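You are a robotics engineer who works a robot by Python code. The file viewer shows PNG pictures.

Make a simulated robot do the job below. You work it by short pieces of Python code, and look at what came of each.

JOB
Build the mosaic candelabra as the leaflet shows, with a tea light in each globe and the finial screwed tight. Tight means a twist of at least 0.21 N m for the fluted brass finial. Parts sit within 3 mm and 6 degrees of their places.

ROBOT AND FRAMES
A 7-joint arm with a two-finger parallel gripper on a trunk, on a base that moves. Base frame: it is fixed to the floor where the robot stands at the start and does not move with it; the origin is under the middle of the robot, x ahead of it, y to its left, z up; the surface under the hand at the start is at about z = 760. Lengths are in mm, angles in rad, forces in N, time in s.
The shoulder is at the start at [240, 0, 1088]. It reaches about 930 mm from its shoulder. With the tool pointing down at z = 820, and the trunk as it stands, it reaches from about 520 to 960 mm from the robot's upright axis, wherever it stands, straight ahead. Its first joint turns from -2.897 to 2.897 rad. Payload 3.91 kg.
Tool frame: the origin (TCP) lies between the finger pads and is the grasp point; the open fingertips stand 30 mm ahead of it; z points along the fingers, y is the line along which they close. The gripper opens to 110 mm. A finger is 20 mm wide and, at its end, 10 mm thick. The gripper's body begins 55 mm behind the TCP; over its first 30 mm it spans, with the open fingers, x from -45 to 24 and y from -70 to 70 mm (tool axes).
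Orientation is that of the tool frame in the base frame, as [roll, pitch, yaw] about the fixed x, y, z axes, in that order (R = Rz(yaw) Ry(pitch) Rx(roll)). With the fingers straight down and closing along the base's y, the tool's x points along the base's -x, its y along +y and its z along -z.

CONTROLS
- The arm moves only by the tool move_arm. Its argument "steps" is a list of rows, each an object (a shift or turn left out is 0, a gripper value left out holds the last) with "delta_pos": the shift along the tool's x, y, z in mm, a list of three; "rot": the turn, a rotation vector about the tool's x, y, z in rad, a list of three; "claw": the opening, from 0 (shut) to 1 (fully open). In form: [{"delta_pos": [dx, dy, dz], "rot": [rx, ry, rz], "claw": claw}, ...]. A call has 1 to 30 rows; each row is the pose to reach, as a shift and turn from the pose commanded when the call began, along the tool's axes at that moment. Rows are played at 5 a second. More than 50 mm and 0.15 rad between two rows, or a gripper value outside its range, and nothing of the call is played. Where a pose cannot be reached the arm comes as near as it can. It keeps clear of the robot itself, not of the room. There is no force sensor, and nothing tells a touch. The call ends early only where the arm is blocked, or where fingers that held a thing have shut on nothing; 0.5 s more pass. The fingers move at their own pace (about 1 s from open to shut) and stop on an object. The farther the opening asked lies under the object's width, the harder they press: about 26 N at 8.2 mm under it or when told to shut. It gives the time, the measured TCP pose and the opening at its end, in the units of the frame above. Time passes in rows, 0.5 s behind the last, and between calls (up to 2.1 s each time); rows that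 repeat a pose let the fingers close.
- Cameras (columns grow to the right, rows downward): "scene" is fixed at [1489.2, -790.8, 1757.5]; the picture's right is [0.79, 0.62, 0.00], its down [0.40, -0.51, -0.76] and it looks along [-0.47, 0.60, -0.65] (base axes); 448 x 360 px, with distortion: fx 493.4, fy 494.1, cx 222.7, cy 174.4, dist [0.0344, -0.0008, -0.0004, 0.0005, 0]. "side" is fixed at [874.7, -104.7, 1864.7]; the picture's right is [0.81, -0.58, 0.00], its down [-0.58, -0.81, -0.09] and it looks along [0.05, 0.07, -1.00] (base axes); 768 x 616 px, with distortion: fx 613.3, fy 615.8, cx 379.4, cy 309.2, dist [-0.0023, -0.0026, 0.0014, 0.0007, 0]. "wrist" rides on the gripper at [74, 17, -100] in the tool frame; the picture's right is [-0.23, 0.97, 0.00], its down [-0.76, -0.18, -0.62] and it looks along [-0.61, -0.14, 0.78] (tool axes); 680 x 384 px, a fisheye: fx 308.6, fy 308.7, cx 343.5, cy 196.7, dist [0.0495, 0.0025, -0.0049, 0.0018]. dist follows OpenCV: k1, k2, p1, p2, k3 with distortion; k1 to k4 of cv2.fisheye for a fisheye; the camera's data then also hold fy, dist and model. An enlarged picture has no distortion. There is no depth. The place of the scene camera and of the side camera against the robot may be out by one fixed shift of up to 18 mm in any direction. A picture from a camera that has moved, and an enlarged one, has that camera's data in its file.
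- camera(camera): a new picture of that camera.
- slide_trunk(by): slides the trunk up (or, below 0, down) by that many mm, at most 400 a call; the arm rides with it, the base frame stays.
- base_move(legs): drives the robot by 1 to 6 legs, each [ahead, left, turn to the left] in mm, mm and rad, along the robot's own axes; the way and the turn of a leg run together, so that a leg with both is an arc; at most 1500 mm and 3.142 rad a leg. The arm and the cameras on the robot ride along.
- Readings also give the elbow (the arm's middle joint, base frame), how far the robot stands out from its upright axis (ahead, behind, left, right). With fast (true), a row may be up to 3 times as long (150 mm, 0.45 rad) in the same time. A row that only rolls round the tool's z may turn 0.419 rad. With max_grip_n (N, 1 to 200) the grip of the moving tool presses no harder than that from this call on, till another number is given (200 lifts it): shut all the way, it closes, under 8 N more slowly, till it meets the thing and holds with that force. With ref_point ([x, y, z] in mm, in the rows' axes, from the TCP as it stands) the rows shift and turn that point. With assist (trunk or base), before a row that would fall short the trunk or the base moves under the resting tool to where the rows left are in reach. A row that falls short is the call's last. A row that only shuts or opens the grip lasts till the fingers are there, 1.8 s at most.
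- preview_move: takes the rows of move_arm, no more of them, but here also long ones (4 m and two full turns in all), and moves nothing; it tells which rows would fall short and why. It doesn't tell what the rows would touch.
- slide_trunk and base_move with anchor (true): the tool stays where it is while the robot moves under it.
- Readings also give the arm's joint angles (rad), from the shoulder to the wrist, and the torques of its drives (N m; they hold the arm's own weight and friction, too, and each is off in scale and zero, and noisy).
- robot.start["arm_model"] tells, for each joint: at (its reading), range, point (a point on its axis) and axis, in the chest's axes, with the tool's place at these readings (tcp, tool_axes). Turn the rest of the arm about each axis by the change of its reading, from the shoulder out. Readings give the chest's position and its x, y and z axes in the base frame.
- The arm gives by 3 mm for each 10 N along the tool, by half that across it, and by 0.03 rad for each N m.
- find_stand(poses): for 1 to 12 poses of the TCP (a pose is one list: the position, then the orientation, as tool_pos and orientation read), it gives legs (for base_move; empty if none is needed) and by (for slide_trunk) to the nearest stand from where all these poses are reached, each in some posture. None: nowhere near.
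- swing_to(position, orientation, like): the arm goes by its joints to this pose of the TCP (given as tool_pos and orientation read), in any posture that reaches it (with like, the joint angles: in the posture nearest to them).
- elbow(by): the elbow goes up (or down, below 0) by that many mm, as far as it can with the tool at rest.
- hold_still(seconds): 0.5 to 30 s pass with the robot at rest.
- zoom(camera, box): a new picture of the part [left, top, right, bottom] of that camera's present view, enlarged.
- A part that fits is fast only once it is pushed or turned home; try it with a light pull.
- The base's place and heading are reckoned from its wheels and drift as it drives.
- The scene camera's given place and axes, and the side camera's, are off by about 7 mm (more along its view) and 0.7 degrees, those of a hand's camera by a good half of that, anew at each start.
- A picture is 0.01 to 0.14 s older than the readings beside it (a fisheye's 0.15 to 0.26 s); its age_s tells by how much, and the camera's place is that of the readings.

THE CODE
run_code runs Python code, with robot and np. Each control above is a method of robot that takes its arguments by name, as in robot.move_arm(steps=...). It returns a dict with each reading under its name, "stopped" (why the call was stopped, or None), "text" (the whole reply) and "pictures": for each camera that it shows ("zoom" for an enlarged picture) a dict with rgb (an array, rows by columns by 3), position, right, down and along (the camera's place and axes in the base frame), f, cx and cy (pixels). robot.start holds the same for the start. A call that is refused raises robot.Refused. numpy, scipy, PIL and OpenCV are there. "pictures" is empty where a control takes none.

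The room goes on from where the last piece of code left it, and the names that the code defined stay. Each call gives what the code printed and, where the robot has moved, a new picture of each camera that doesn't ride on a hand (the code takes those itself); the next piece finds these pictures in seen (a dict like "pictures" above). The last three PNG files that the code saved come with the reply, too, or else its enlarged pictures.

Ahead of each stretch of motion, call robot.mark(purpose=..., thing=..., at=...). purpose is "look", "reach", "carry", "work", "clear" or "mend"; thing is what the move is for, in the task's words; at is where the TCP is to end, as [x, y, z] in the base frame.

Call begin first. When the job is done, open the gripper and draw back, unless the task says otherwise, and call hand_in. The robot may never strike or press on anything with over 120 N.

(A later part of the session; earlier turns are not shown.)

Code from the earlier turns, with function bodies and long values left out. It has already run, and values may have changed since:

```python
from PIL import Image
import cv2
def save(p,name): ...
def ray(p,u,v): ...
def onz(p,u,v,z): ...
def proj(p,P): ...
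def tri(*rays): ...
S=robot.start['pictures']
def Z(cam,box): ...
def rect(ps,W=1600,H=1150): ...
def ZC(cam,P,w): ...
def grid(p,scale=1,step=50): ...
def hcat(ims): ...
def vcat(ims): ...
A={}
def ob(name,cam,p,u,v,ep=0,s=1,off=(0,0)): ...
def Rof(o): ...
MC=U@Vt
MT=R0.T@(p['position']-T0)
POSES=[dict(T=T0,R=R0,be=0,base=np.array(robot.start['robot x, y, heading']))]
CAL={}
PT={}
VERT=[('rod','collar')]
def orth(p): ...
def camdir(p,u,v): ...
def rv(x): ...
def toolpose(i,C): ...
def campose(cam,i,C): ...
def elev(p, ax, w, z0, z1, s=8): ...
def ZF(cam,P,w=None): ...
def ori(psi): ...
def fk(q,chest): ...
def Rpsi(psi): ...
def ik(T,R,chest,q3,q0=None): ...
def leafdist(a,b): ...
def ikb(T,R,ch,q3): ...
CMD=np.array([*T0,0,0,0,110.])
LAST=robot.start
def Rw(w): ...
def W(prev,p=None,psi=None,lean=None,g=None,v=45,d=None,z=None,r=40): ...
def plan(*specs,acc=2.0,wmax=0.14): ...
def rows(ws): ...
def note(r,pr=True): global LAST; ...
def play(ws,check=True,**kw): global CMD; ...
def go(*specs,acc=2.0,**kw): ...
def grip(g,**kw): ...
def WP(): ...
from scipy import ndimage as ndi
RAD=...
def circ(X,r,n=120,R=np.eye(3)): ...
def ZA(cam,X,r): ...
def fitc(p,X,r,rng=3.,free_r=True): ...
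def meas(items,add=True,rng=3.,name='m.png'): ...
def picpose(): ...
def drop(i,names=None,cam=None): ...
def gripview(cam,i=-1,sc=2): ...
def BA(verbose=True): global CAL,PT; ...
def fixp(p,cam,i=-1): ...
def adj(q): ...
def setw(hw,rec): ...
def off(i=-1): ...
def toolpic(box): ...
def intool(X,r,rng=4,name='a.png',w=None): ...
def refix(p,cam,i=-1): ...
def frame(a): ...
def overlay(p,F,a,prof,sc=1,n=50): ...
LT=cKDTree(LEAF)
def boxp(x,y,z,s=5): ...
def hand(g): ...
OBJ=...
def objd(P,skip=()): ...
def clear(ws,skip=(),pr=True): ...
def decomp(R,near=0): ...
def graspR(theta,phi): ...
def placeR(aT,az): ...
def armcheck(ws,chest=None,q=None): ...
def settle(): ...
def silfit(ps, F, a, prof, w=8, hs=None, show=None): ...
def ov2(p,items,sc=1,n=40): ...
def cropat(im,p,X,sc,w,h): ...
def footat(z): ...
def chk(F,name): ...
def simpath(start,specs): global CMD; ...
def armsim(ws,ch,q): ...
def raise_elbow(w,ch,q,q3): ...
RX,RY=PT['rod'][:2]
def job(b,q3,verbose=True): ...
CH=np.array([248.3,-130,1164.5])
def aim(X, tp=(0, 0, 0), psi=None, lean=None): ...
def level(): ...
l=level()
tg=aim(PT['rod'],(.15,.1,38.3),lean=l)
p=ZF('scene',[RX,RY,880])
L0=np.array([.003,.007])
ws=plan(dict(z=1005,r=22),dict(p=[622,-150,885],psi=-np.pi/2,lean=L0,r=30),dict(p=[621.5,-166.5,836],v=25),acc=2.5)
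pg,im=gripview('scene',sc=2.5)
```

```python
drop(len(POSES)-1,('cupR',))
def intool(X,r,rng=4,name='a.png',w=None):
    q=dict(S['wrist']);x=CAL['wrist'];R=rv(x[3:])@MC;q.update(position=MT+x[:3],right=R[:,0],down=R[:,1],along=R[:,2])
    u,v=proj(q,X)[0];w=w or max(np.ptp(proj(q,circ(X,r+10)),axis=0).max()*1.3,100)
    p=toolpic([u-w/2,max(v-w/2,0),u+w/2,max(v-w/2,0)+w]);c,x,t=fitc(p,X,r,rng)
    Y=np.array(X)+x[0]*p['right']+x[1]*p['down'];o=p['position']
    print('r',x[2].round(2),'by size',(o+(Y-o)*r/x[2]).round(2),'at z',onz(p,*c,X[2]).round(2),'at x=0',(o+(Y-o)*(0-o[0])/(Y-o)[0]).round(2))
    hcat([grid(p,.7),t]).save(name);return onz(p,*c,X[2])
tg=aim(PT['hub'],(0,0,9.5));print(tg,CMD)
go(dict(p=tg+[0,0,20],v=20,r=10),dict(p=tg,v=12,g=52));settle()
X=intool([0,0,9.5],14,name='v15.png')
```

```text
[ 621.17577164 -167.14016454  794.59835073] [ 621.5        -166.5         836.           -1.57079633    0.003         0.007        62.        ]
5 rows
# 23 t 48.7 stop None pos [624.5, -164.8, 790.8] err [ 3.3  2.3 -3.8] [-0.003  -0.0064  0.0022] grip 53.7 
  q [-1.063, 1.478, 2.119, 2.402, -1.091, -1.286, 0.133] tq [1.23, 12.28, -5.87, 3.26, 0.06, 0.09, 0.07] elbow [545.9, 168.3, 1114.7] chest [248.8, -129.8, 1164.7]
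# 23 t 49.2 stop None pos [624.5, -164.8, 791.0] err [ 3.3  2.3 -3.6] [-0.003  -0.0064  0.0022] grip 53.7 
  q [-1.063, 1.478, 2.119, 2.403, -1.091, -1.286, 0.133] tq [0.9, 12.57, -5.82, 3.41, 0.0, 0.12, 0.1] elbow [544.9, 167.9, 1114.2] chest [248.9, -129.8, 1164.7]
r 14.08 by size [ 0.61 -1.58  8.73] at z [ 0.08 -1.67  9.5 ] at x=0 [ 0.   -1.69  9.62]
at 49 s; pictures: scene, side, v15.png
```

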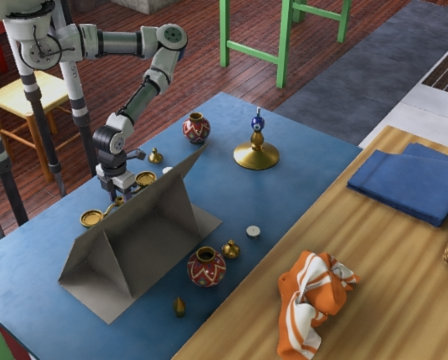

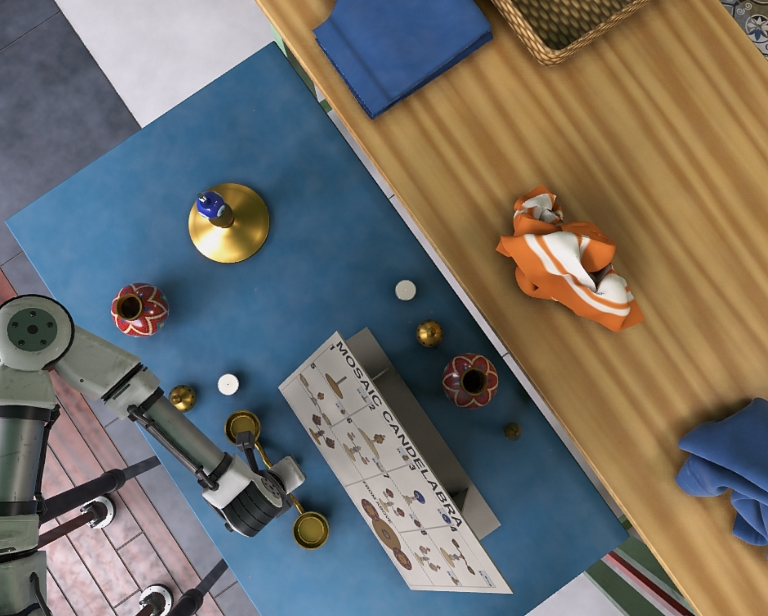

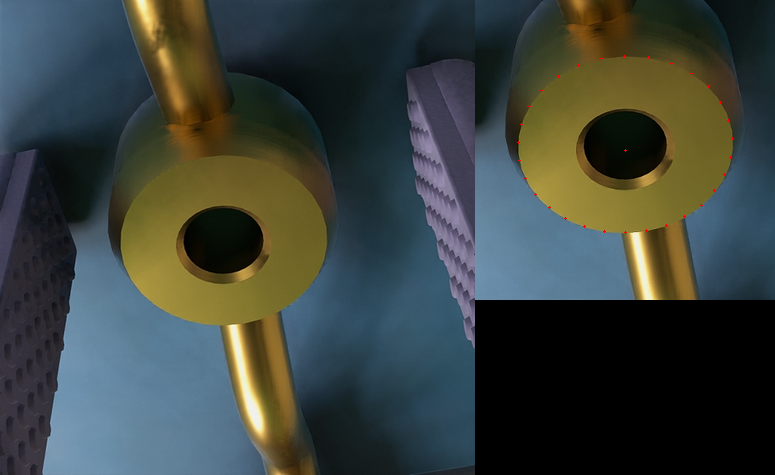

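```python
grip(0)
assert 29<LAST['grip_width']<34
for n in('hub','cupL','cupR'):OBJ.pop(n)
def heldclear(ws,P,skip=()):
    res=[]
    for w in ws:
        Q=P@Rw(w).T+w[:3];o=objd(Q,skip);n=min(o,key=o.get);res.append((round(LT.query(Q)[0].min()),n,round(o[n])))
    print('held',res)
ARM=np.vstack([circ([s*105,0,z],32,24) for s in(1,-1) for z in(1,33)]+[np.linspace([-100,0,33],[100,0,33],30)])
robot.mark(purpose='carry',thing='two-cup arm',at=[802.5,265.2,940])
ws=plan(dict(d=[0,12,100],r=60),dict(p=[RX-25,RY-55,1016],psi=-1.135,r=40),dict(p=[RX+.7,RY-2.3,996],v=25),acc=3);clear(ws);heldclear(ws,ARM);armcheck(ws)
play(ws);settle()
X=intool([0,0,9],14,name='v16.png')
PT['beadtop']=PT['collar']+[0,0,108];RAD['beadtop']=12;VERT.append(('beadtop','collar'))
meas([('wrist','beadtop'),('scene','beadtop'),('scene','rod'),('wrist','t1')],rng=2,name='m6.png')
pg,im=gripview('scene',sc=2.5);hcat([im,grid(WP())]).save('v17.png')
```

```text
# 24 t 50.2 stop None pos [624.3, -164.8, 791.0] err [ 3.1  2.3 -3.6] [-0.003  -0.0054  0.0022] grip 31.7 
  q [-1.063, 1.48, 2.119, 2.403, -1.091, -1.286, 0.133] tq [0.81, 12.51, -6.06, 2.99, 0.1, 0.17, 0.13] elbow [544.9, 167.9, 1114.2] chest [248.8, -129.8, 1164.7]
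leaf [66, 77, 93, 104, 100, 92, 84, 86, 106, 129, 154, 185, 212, 233, 247, 255, 258] table 12.8 obj (21, 'rod')
held [(51, 't1', 32), (58, 't1', 34), (75, 't1', 56), (84, 'c1', 70), (77, 'c1', 78), (66, 'c1', 91), (54, 'g1', 83), (43, 'g1', 74), (31, 'g1', 78), (26, 'bal', 84), (45, 'rod', 66), (77, 'rod', 52), (112, 'rod', 53), (140, 'rod', 37), (158, 'rod', 24), (169, 'rod', 19), (172, 'rod', 18)]
forearm axis to leaf [194, 205, 221, 232, 229, 222, 216, 216, 224, 241, 263, 290, 317, 334, 344, 349, 351] obj (247, 'g1') q [-1.39  1.71  1.65  1.37 -1.72 -1.53  1.17] elbow [ 446.  215. 1212.]
# 25 t 54.1 stop None pos [803.4, 265.1, 995.2] err [ 0.3  2.2 -0.8] [-0.0026 -0.0007  0.0024] grip 31.7 
  q [-1.389, 1.726, 1.67, 1.363, -1.742, -1.511, 1.173] tq [1.48, 21.44, -9.42, -1.42, 0.1, 0.16, 0.1] elbow [444.1, 213.4, 1216.3] chest [248.7, -129.3, 1164.3]
# 25 t 54.6 stop None pos [803.8, 265.1, 995.2] err [ 0.7  2.2 -0.8] [-0.0026 -0.0007  0.0024] grip 31.7 
  q [-1.389, 1.726, 1.67, 1.361, -1.742, -1.513, 1.173] tq [1.07, 21.81, -9.32, -0.97, 0.05, 0.14, 0.1] elbow [448.2, 217.5, 1213.4] chest [248.7, -129.3, 1164.3]
r 14.04 by size [ 0.54 -0.05  8.95] at z [ 0.51 -0.06  9.  ] at x=0 [ 0.   -0.14  9.74]
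-10 -15.85 470.4 551.1
10 -15.85 487.8 498.7
-10 15.85 626.4 570.0
10 15.85 642.4 517.3
at 55 s; pictures: scene, side, v16.png, m6.png, v17.png
```

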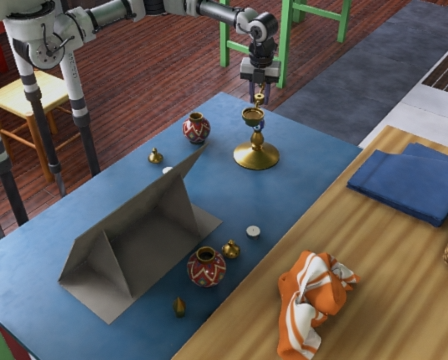

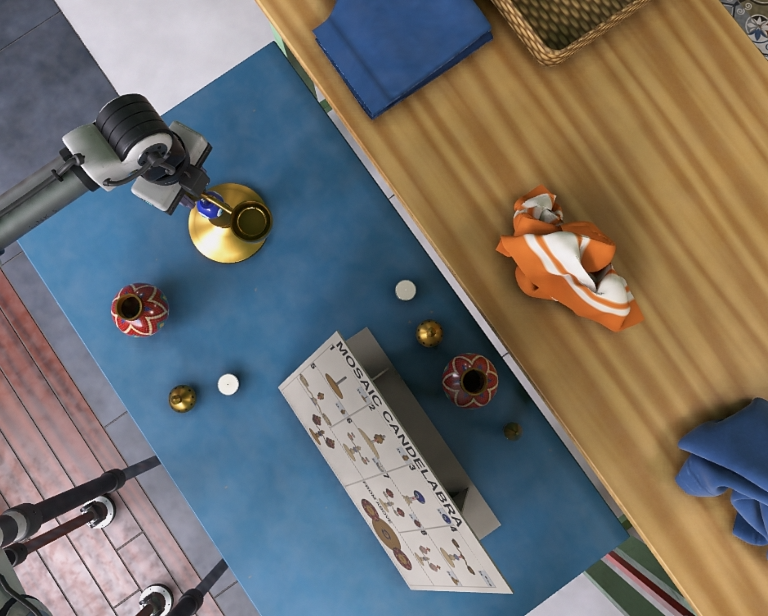

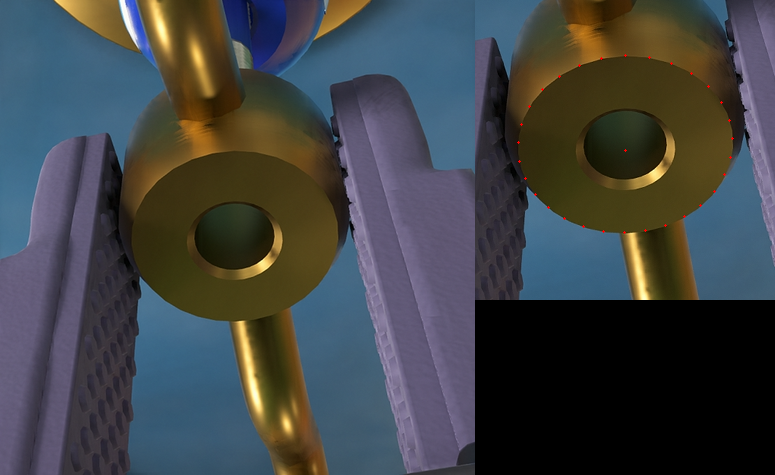

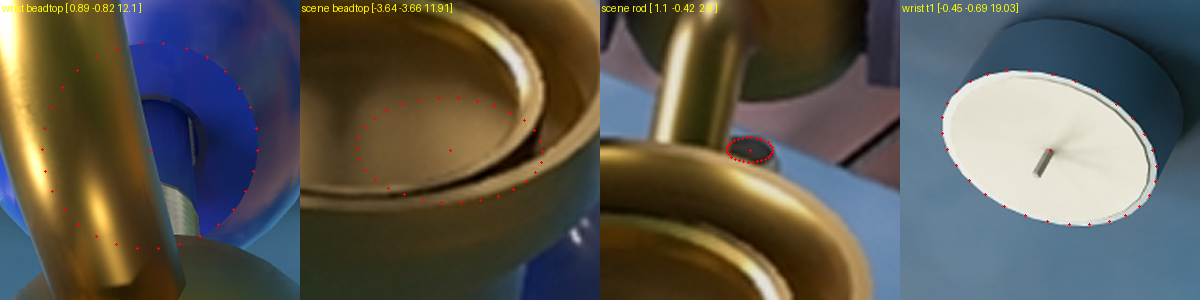

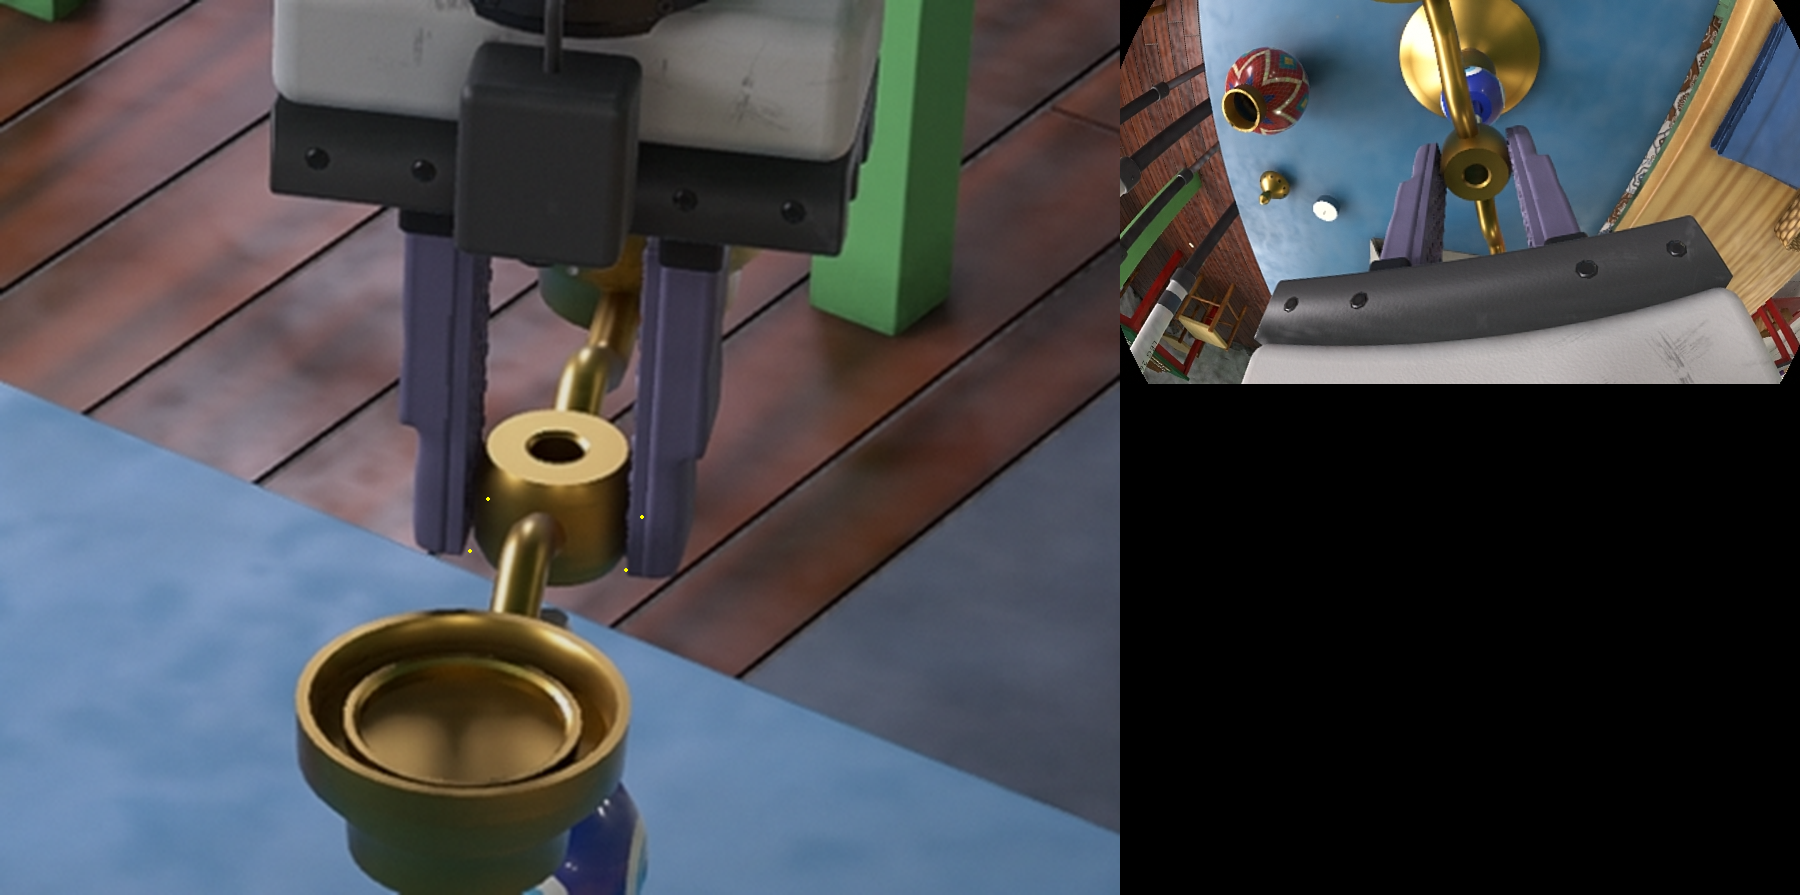

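```python
i=len(POSES)-1
drop(i,('beadtop','rod'),'scene')
meas([('wrist','g1')],rng=2,name='m7.png')
ob((.5,0,9.),'scene',pg,558,447,i,2.5)
# base disc as seen from above, against the start picture
p0=fixp(A['sd_base'],'side');p1=fixp(Z('side',[160,170,288,272]),'side')
for p in(p0,p1):print(fitc(p,[RX,RY,765],73,2)[1])
BA();print(off())
l=level();tg=aim(PT['rod'],(.5,0,33.),lean=l);print(l,tg,CMD)
assert np.linalg.norm(tg[:2]-CMD[:2])<3
go(dict(p=tg+[0,0,6],lean=l,v=8,r=2),dict(p=tg-[0,0,10],v=7,r=2),dict(p=tg-[0,0,30],v=12,r=2),dict(p=tg-[0,0,38.7],v=7));settle()
X=intool([0,0,9],14,name='v18.png')
p=ZF('scene',[RX,RY,915]);ov2(p,[(PT['collar'],[0,0,1],[(70,13),(132,14),(146,4)])],2.5).save('v19.png')
```

```text
[-0.1626482  -0.21046651 74.484357  ]
[-0.59632493  0.33438202 73.93965857]
cost 24.975844624845564
c1 side 0 [-0.59  0.2  -0.23]
c1 wrist 0 [0.32 0.68 0.36]
(-10.0, 55.8, 30) scene 0 [ 0.52 -0.06 -0.  ]
scene [13.1 -7.   9.5] [-0.0017  0.0072 -0.0018]
side [  4.3 -10.2   9.2] [ 0.0078 -0.0011  0.0063]
wrist [ 4.4 -7.  -2. ] [-0.0008 -0.0004  0.0001]
('k', 'scene') [-0.0007 -0.0001  0.    ] []
('k', 'side') [ 0.0002 -0.0003 -0.0002] []
('k', 'wrist') [0.0005 0.     0.0001] []
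('p', 22) [-0.3 -0.1  0.1] [-0.      0.0001 -0.    ]
('p', 25) [-0.3 -0.6 -0.5] [-0.0006 -0.0008  0.001 ]
('b', 1) [-0.7769  0.0557  0.0016] []
{'rod': [802.6, 265.1, 945.7], 'collar': [802.6, 265.2, 799.4], 'bal': [852.3, 31.4, 829.2], 'bead': [1001.2, 56.9, 797.4], 't2': [995.5, -25.2, 775.3], 'g2': [991.5, -219.6, 859.2], 'c2': [986.1, -113.1, 810.3], 'fin': [1003.5, -334.6, 825.4], 'g1': [592.9, 211.5, 859.2], 'c1': [557.3, 46.9, 810.3], 'hub': [621.6, -164.7, 783.5], 'cupL': [621.6, -59.5, 791.3], 'cupR': [621.5, -269.8, 791.3], 't1': [639.8, 19.8, 775.3], 'baltop': [802.6, 265.2, 869.6], 'beadtop': [802.6, 265.2, 906.6]}
[-0.82530735  2.90009615 -1.29862133]
[0.00324105 0.00146813] [803.61747616 261.78485429 979.97273797] [803.14891028 262.92684953 996.          -1.135        0.003        0.007        0.        ]
9 rows
# 26 t 56.5 stop None pos [804.3, 263.0, 940.8] err [ 0.7  1.2 -0.5] [0.0034 0.001  0.0034] grip 31.7 
  q [-1.384, 1.66, 1.728, 1.372, -1.682, -1.436, 1.159] tq [2.19, 21.27, -9.59, -0.68, 0.1, 0.66, 0.08] elbow [449.2, 215.3, 1187.4] chest [248.5, -129.2, 1163.9]
# 26 t 57.0 stop None pos [804.3, 263.0, 940.7] err [ 0.7  1.2 -0.6] [0.0034 0.001  0.0034] grip 31.7 
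  q [-1.384, 1.66, 1.728, 1.372, -1.682, -1.436, 1.159] tq [2.34, 21.64, -9.79, -0.46, -0.13, 0.7, 0.11] elbow [446.7, 219.8, 1188.8] chest [248.5, -129.2, 1163.9]
r 14.04 by size [ 0.56 -0.06  8.9 ] at z [ 0.49 -0.07  9.  ] at x=0 [ 0.   -0.15  9.71]
at 57 s; pictures: scene, side, m7.png, v18.png, v19.png
```

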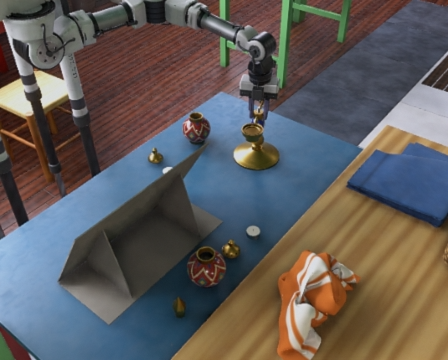

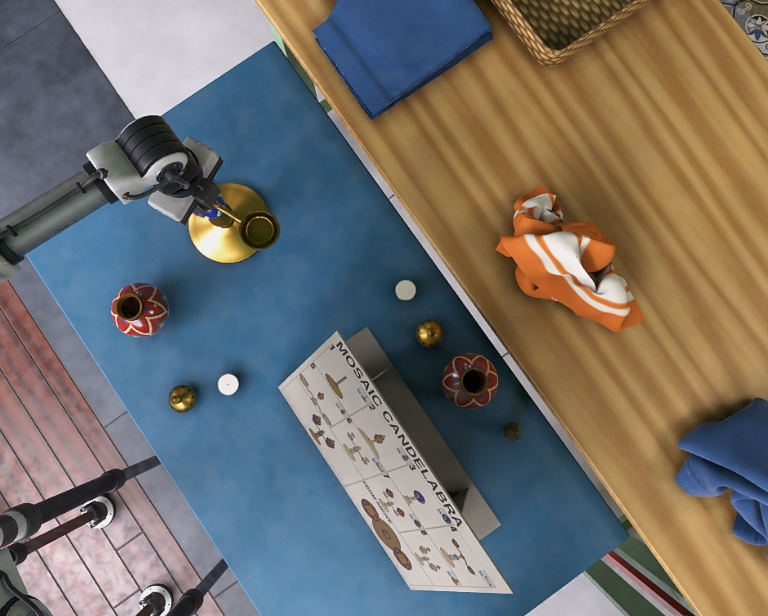

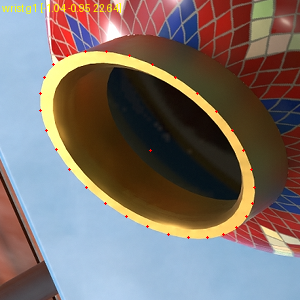

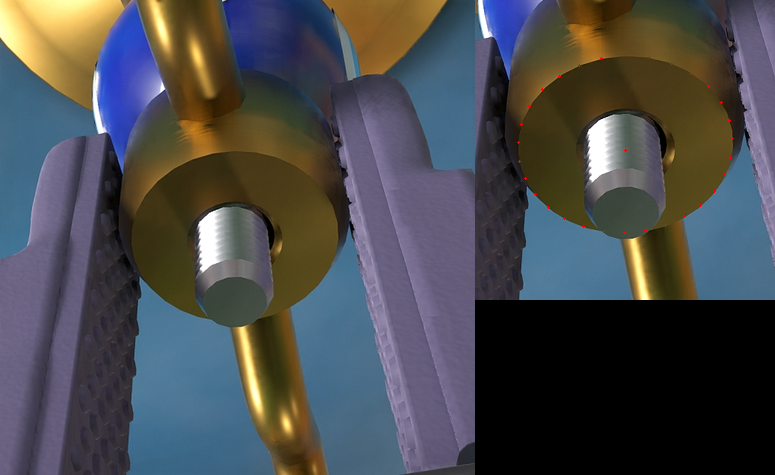

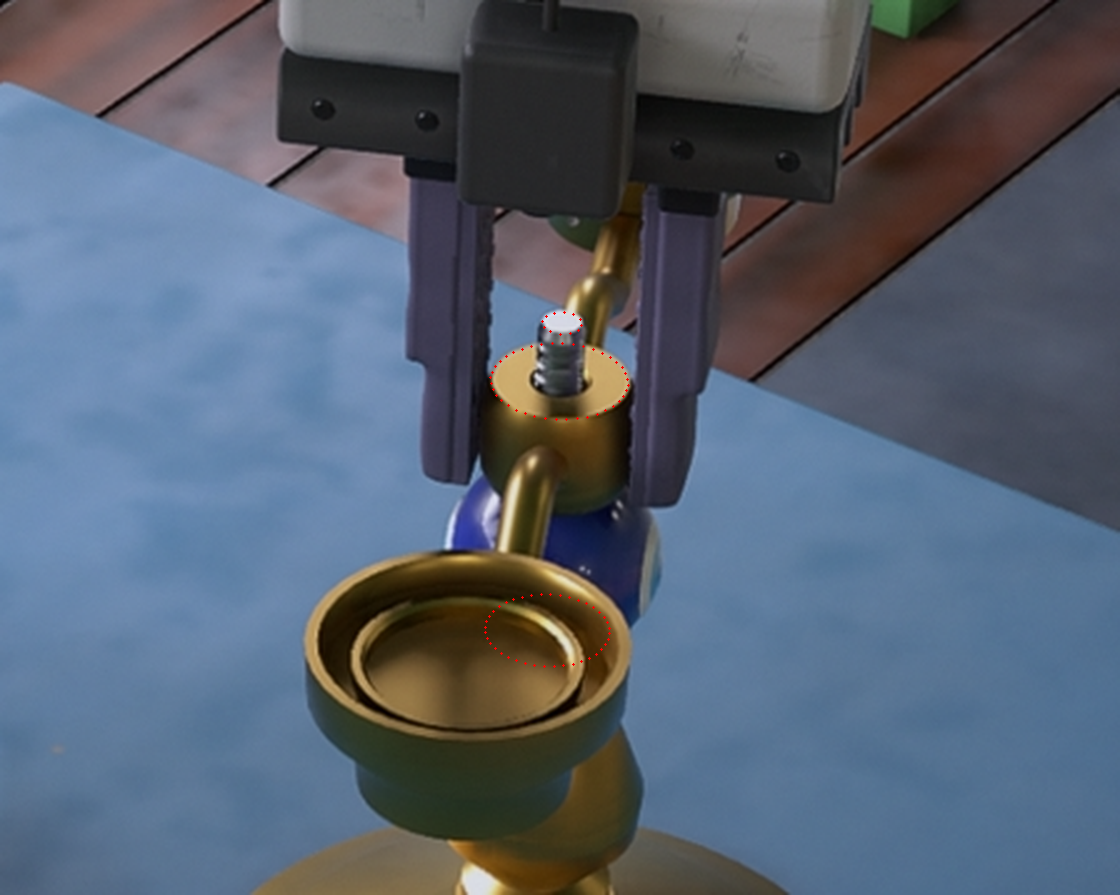

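```python
def topview(p,X,w,s=12,gam=.6):
    a,b=np.meshgrid(np.arange(-w*s,w*s)/s,-np.arange(-w*s,w*s)/s)
    P=np.stack([X[0]+a,X[1]+b,0*a+X[2]],-1);q=proj(p,P.reshape(-1,3)).reshape(a.shape+(2,)).astype(np.float32)
    im=cv2.remap(p['rgb'],q[...,0],q[...,1],cv2.INTER_CUBIC).astype(float);im=(im/im.max())**gam*255
    return Image.fromarray(im.astype(np.uint8))
pf=ZF('side',PT['fin']);tv=topview(pf,[*PT['fin'][:2],800],22)
I=np.array(tv).astype(float);m=ndi.gaussian_filter(I[...,0]-I[...,2],2)
an=np.radians(np.arange(0,360,2));rr=np.arange(12,19,.05)
V=ndi.map_coordinates(m,[264-12*rr[:,None]*np.sin(an),264+12*rr[:,None]*np.cos(an)],order=1);re=rr[np.gradient(V,axis=0).argmin(0)]
for k in(8,9,10,12):c=(np.clip(re,14.5,16.8)*np.exp(1j*k*an)).mean();print(k,abs(c),np.degrees(np.angle(c))/k)
ev=elev(ZF('scene',[*PT['fin'][:2],795]),PT['fin'],22,735,840,6)
lf=Image.open('leaf.png').crop((170,570,280,700)).resize((550,650),Image.LANCZOS)
hcat([tv,ev,lf]).save('v20.png')
for q3 in(None,2.2,2.5):
    q=np.array(LAST['joint angles'])
    ws=simpath(CMD,[dict(z=1015,r=25),dict(p=[1000,75,1000],psi=-.3,r=90),dict(p=[1003,-335,975],psi=.6,r=30),dict(z=940)]);q,*o=armsim(ws,CH,q);print(o,q.round(2))
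    if q3:q=raise_elbow(ws[-1],CH,q,q3);print('raised',fk(q,CH)[2][3])
    w2=simpath(ws[-1],[dict(z=812)]);q,*o=armsim(w2,CH,q);print('  ',o,q.round(2))
clear(ws)
```

```text
8 0.020251957703691828 -15.727920101876698
9 0.017886472274999794 -3.1176988462851805
10 0.011093513524485522 -11.554786581948886
12 0.08739728827530334 -4.36958640924268
[array([140., 212.]), np.float64(0.2), array([ 710., -128., 1184.])] [-0.1   1.65  1.82  0.83 -1.8  -1.44 -1.31]
   [array([ 39., 172.]), np.float64(0.1), array([ 705., -154., 1112.])] [-0.03  1.46  1.88  0.68 -1.74 -1.29 -1.25]
[array([140., 212.]), np.float64(0.2), array([ 710., -128., 1184.])] [-0.1   1.65  1.82  0.83 -1.8  -1.44 -1.31]
raised [ 704.55618928 -147.95445947 1224.65878003]
   [array([ 52., 172.]), np.float64(0.1), array([ 707., -170., 1142.])] [ 0.04  1.57  2.25  0.68 -2.13 -1.17 -1.2 ]
[array([140., 212.]), np.float64(0.2), array([ 710., -128., 1184.])] [-0.1   1.65  1.82  0.83 -1.8  -1.44 -1.31]
raised [ 697.74473407 -171.87757999 1248.13514441]
   [array([ 59., 172.]), np.float64(0.1), array([ 705., -189., 1160.])] [ 0.11  1.64  2.54  0.68 -2.45 -1.09 -1.13]
leaf [252, 256, 239, 201, 163, 136, 124, 105, 101, 83, 69, 66, 63, 61, 59, 59, 58, 46, 43] table 151.1 obj (0, 'rod')
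at 57 s; pictures: v20.png
```

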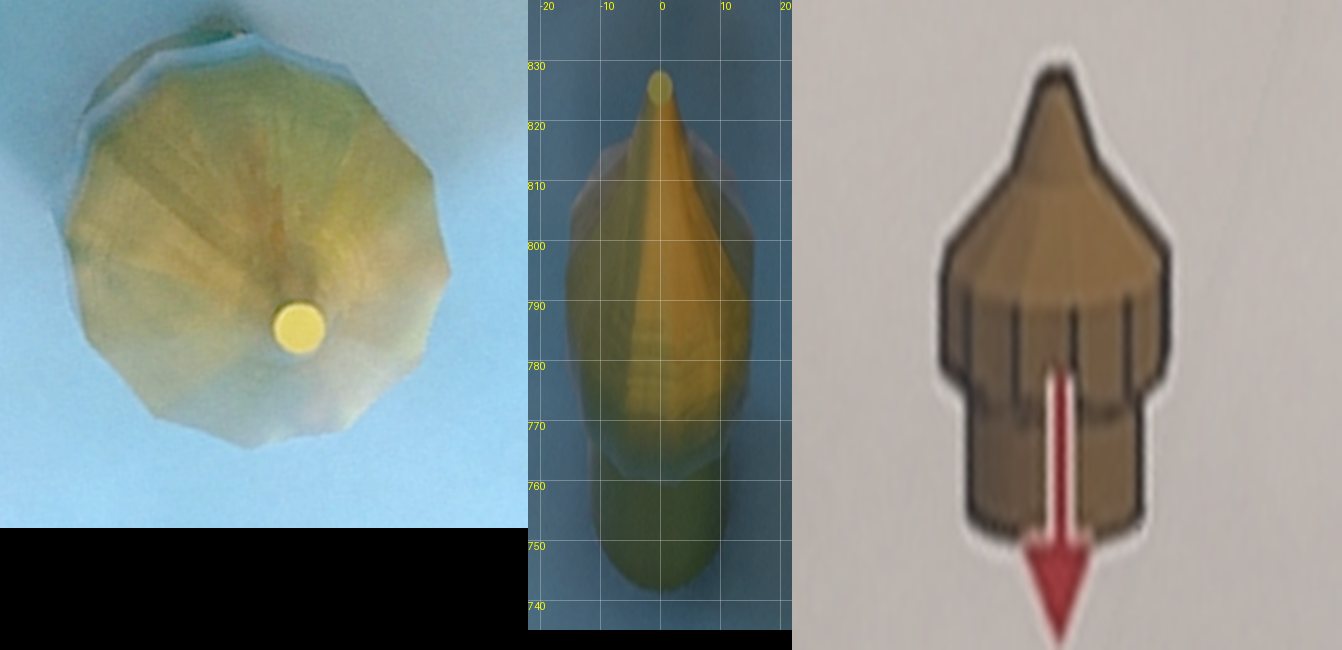

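```python
robot.mark(purpose='clear',thing='two-cup arm',at=[803,262,1000])
grip(54)
ua=np.array([np.cos(np.radians(115)),np.sin(np.radians(115))])
OBJ['cupA']=(PT['rod'][:2]-105*ua,32,940);OBJ['cupB']=(PT['rod'][:2]+105*ua,32,940)
psiF=np.radians(70.6)
ws=plan(dict(z=1012,r=25),dict(p=[1003,80,1000],psi=0.1,r=90,lean=[.002,.004]),dict(p=[1004,-337,975],psi=psiF,r=30,g=58),dict(z=925,v=30),acc=2.5);clear(ws);armcheck(ws)
robot.mark(purpose='reach',thing='fluted brass finial',at=[1003.5,-334.6,813])
play(ws)
r=robot.elbow(by=58);note(r);print(r['text'][:200])
armcheck(plan(dict(z=813)))
```

```text
# 27 t 57.8 stop None pos [804.4, 263.0, 940.4] err [ 0.8  1.2 -0.9] [-0.0057 -0.0033  0.0024] grip 54.0 
  q [-1.388, 1.655, 1.724, 1.372, -1.686, -1.433, 1.162] tq [0.64, 19.94, -8.21, -0.41, 0.04, 0.17, 0.11] elbow [445.1, 214.1, 1189.6] chest [248.5, -129.4, 1163.9]
leaf [252, 255, 247, 222, 192, 167, 149, 140, 126, 117, 119, 88, 74, 68, 68, 69, 72, 76, 82, 82, 82, 82, 82] table 135.9 obj (14, 'bal')
forearm axis to leaf [330, 341, 348, 329, 311, 294, 279, 264, 250, 235, 219, 204, 192, 184, 181, 180, 179, 177, 174, 169, 148, 134, 130] obj (210, 'rod') q [-0.08  1.64  1.86  0.81 -1.83 -1.41 -1.93] elbow [ 710. -134. 1179.]
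# 28 t 63.0 stop None pos [1005.7, -332.8, 923.8] err [ 1.7  4.2 -1.2] [-0.0031 -0.0042 -0.0016] grip 56.5 
  q [-0.086, 1.621, 1.847, 0.801, -1.801, -1.408, -1.92] tq [0.7, 24.3, -5.99, -1.18, -0.03, 0.09, 0.14] elbow [706.6, -131.4, 1178.3] chest [247.5, -130.1, 1169.7]
# 29 t 64.2 stop None pos [1006.4, -334.1, 926.2] err [2.4 2.9 1.2] [-0.0031 -0.0042 -0.0016] grip 56.5 
  q [0.037, 1.819, 2.412, 0.801, -2.382, -1.213, -1.803] tq [0.34, 23.37, -3.86, -5.03, 0.03, 0.11, 0.15] elbow [701.7, -164.7, 1234.3] chest [247.4, -130.3, 1169.8]
t: 64.2
tool_pos: [1006.4, -334.1, 926.2]
orientation: [-3.141, -0.001, -1.911]
grip_width: 56.5
joint angles: [0.037, 1.819, 2.412, 0.801, -2.382, -1.213, -1.803]
joint torques: [0.34, 23.37, -3.86, 
forearm axis to leaf [142, 119, 89, 65, 57] obj (174, 'g2') q [ 0.1   1.6   2.45  0.64 -2.35 -1.12 -1.77] elbow [ 704. -188. 1153.]
at 64 s; pictures: scene, side
```

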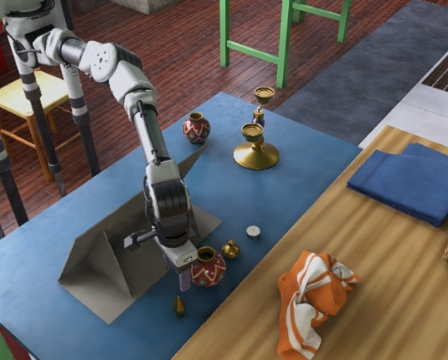

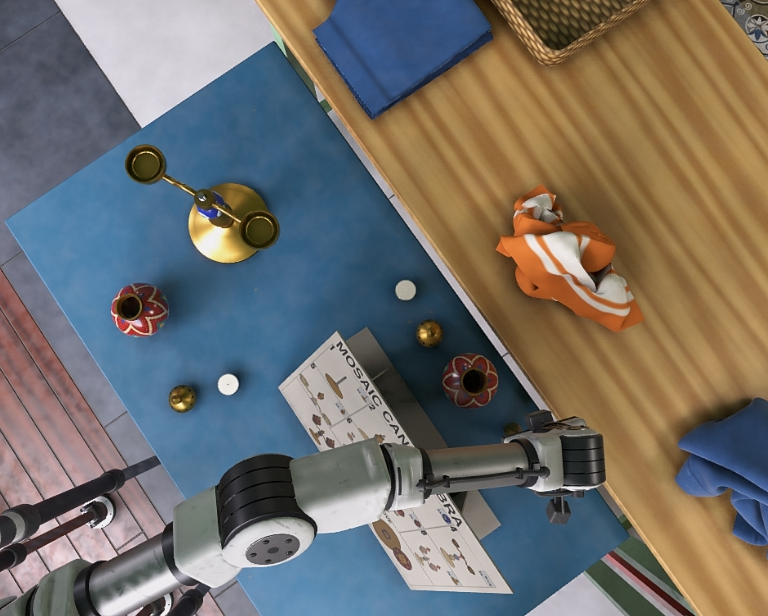

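```python
meas([('wrist','fin'),('wrist','g2')],rng=4,name='m8.png');BA();print(off())
tg=aim([*PT['fin'][:2],PT['fin'][2]-66+24.5],(0,0,30));print(tg,CMD)
assert np.linalg.norm(tg[:2]-CMD[:2])<5
go(dict(p=tg+[0,0,55],v=28,r=15,g=80),dict(p=tg,v=15,g=72));settle()
X=intool([0,0,-11.5],2.1,name='v21.png',w=200)
hcat([grid(WP()),grid(ZF('scene',[900,-300,1000],150),1.5)]).save('v22.png')
```

```text
cost 25.273770276486918
c1 side 0 [-0.59  0.2  -0.23]
c1 wrist 0 [0.32 0.68 0.36]
(-10.0, 55.8, 30) scene 0 [ 0.52 -0.06 -0.  ]
scene [13.  -6.7  9.1] [-0.0017  0.0073 -0.0018]
side [  4.5 -10.4   8.9] [ 0.0081 -0.0009  0.0063]
wrist [ 4.4 -7.  -2. ] [-0.0008 -0.0004  0.0001]
('k', 'scene') [-0.0007 -0.0001  0.    ] []
('k', 'side') [ 0.0003 -0.0003 -0.0002] []
('k', 'wrist') [0.0005 0.     0.0001] []
('p', 29) [ 0.1 -0.1  0. ] [-0.0001 -0.0002  0.0005]
('b', 1) [-0.7273 -0.2102  0.0018] []
{'rod': [802.6, 265.1, 945.7], 'collar': [802.6, 265.1, 799.4], 'bal': [852.2, 31.4, 829.2], 'bead': [1001.1, 56.9, 797.4], 't2': [995.4, -25.1, 775.4], 'g2': [991.5, -219.5, 859.3], 'c2': [986.0, -113.0, 810.4], 'fin': [1003.3, -334.4, 825.3], 'g1': [592.9, 211.5, 859.3], 'c1': [557.3, 46.9, 810.3], 'hub': [621.6, -164.6, 783.6], 'cupL': [621.6, -59.4, 791.4], 'cupR': [621.6, -269.7, 791.4], 't1': [639.8, 19.9, 775.4], 'baltop': [802.6, 265.1, 869.6], 'beadtop': [802.6, 265.1, 906.6]}
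[2.41606549 4.41880945 1.24988055]
[1000.86991895 -338.82690692  812.58679117] [1004.         -337.          925.            1.23220245    0.002         0.004        58.        ]
8 rows
# 30 t 66.9 stop None pos [1001.9, -337.3, 812.3] err [ 1.   1.5 -0.3] [-0.0034 -0.0018 -0.0006] grip 73.5 
  q [0.023, 1.525, 2.136, 0.656, -2.012, -1.199, -1.838] tq [1.24, 24.37, -4.27, -2.95, 0.06, 0.19, 0.13] elbow [703.0, -171.2, 1134.6] chest [247.6, -130.1, 1169.7]
# 30 t 67.4 stop None pos [1002.0, -337.3, 812.6] err [1.1 1.5 0. ] [-0.0041 -0.0039 -0.0006] grip 73.5 
  q [0.023, 1.525, 2.136, 0.656, -2.012, -1.199, -1.838] tq [0.96, 24.82, -4.25, -2.86, 0.0, 0.11, 0.12] elbow [706.7, -168.7, 1136.2] chest [247.6, -130.1, 1169.7]
r 2.04 by size [-3.78  0.1  -9.69] at z [ -2.2    0.33 -11.5 ] at x=0 [  0.     0.65 -14.02]
at 67 s; pictures: scene, side, m8.png, v21.png, v22.png
```

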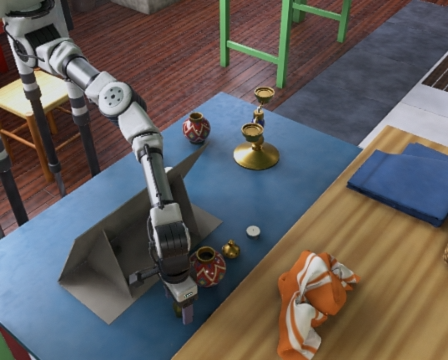

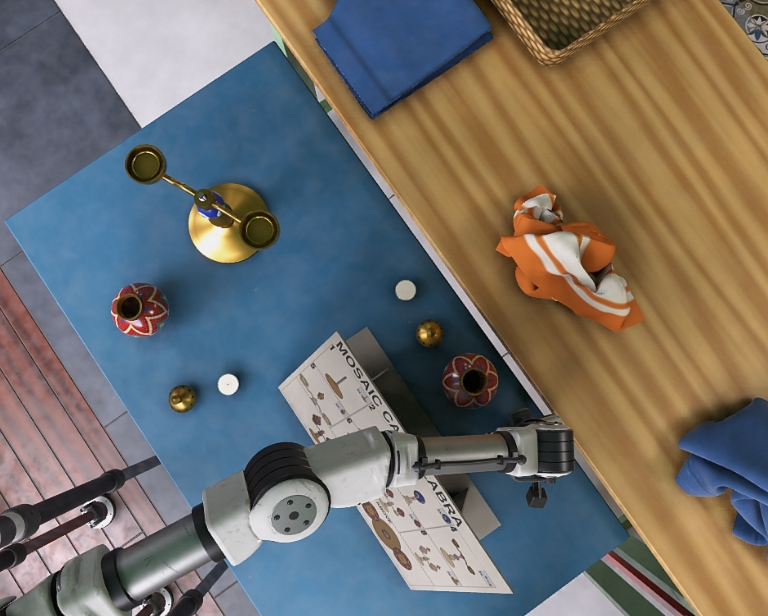

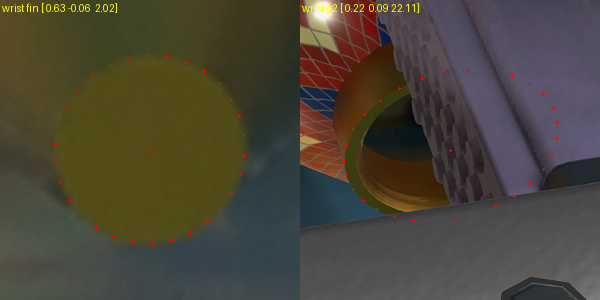

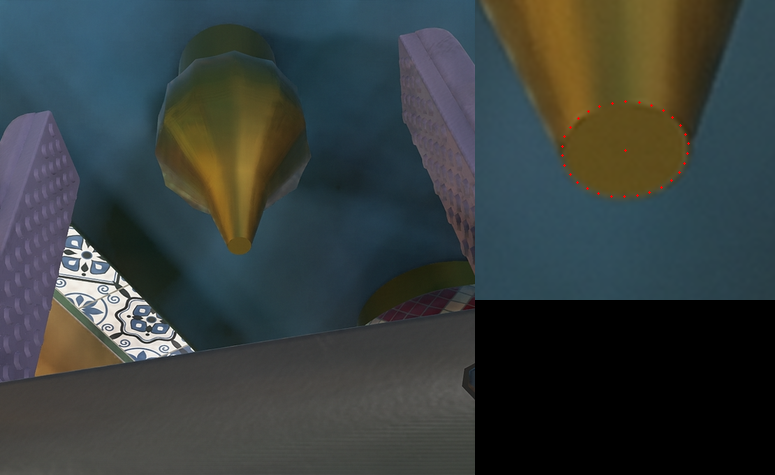

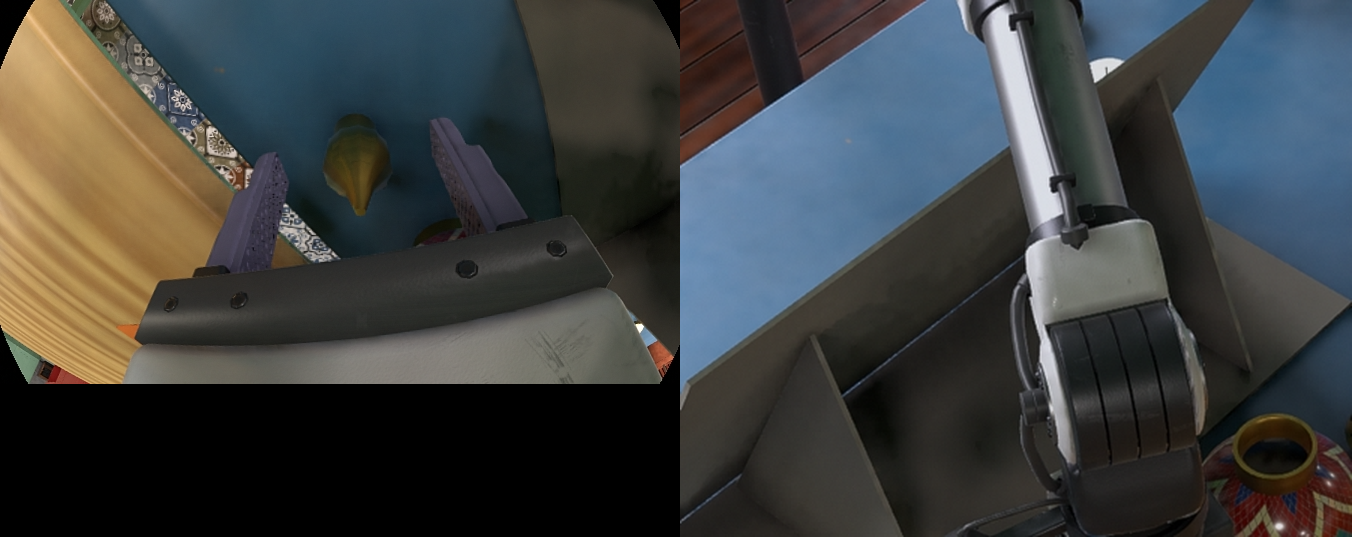

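```python
w=CMD.copy();w[:3]+=Rw(CMD)@[-1.2,.5,0];w[6]=52;w2=w.copy();w2[6]=0
play([w,w2],check=False)
assert 28<LAST['grip_width']<34
OBJ.pop('fin')
FIN=np.vstack([circ([0,0,54],12,12)])
robot.mark(purpose='carry',thing='fluted brass finial',at=[802.6,265.1,998])
ws=plan(dict(z=985,r=50,v=40),dict(p=[1000,85,1035],psi=2.3,r=100),dict(p=[RX+12,RY-12,1042],psi=2.85,r=20,lean=[.004,.005]),dict(p=[RX+1,RY-3,1016],v=20),acc=3);clear(ws);heldclear(ws[:8],FIN);armcheck(ws)
play(ws);settle()
X=intool([0,0,-12.7],2.0,name='v23.png',w=200)
pg,im=gripview('scene',sc=2.5);hcat([im,grid(WP())]).save('v24.png')
```

```text
# 31 t 68.5 stop None pos [1003.8, -335.7, 812.8] err [3.  1.8 0.2] [-0.0041 -0.0039  0.0014] grip 30.9 
  q [0.017, 1.527, 2.136, 0.665, -2.011, -1.197, -1.841] tq [1.2, 24.24, -4.23, -2.56, -0.05, 0.1, 0.09] elbow [706.3, -167.5, 1133.3] chest [247.6, -130.1, 1169.7]
leaf [104, 94, 82, 79, 79, 81, 83, 86, 87, 87, 88, 90, 97, 111, 125, 138, 152, 172, 198, 228, 239, 241, 242] table 30.3 obj (30, 'g2')
held [(242, 'g2', 58), (232, 'g2', 58), (216, 'g2', 58), (196, 'g2', 58), (177, 'g2', 69), (160, 'g2', 79), (155, 'g2', 80), (151, 'g2', 86)]
forearm axis to leaf [55, 72, 99, 130, 162, 190, 200, 206, 211, 215, 219, 223, 230, 242, 259, 277, 295, 314, 335, 359, 364, 362, 361] obj (180, 'g2') q [-1.24  2.12  2.21  1.36 -2.3  -1.17 -2.63] elbow [ 478.  161. 1340.]
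# 32 t 73.5 stop None pos [802.8, 264.4, 1015.4] err [-0.6  2.2 -0.6] [ 0.0038 -0.0021 -0.0004] grip 30.9 
  q [-1.34, 1.955, 1.936, 1.358, -2.028, -1.328, -2.74] tq [1.52, 20.23, -7.6, -3.47, -0.08, 0.08, 0.15] elbow [458.2, 191.2, 1293.2] chest [247.6, -130.1, 1169.7]
# 32 t 74.0 stop None pos [803.0, 264.1, 1015.4] err [-0.4  1.9 -0.6] [ 0.0038 -0.0021 -0.0004] grip 30.9 
  q [-1.34, 1.955, 1.936, 1.358, -2.028, -1.328, -2.74] tq [1.05, 20.79, -7.57, -3.25, 0.01, 0.14, 0.14] elbow [458.4, 193.2, 1293.6] chest [247.6, -130.0, 1169.7]
r 2.01 by size [  0.63   0.07 -13.05] at z [  0.33   0.03 -12.7 ] at x=0 [  0.    -0.03 -12.31]
-10 -15.45 583.0 492.2
10 -15.45 645.7 535.2
-10 15.45 462.0 540.9
10 15.45 524.2 584.7
at 74 s; pictures: scene, side, v23.png, v24.png
```

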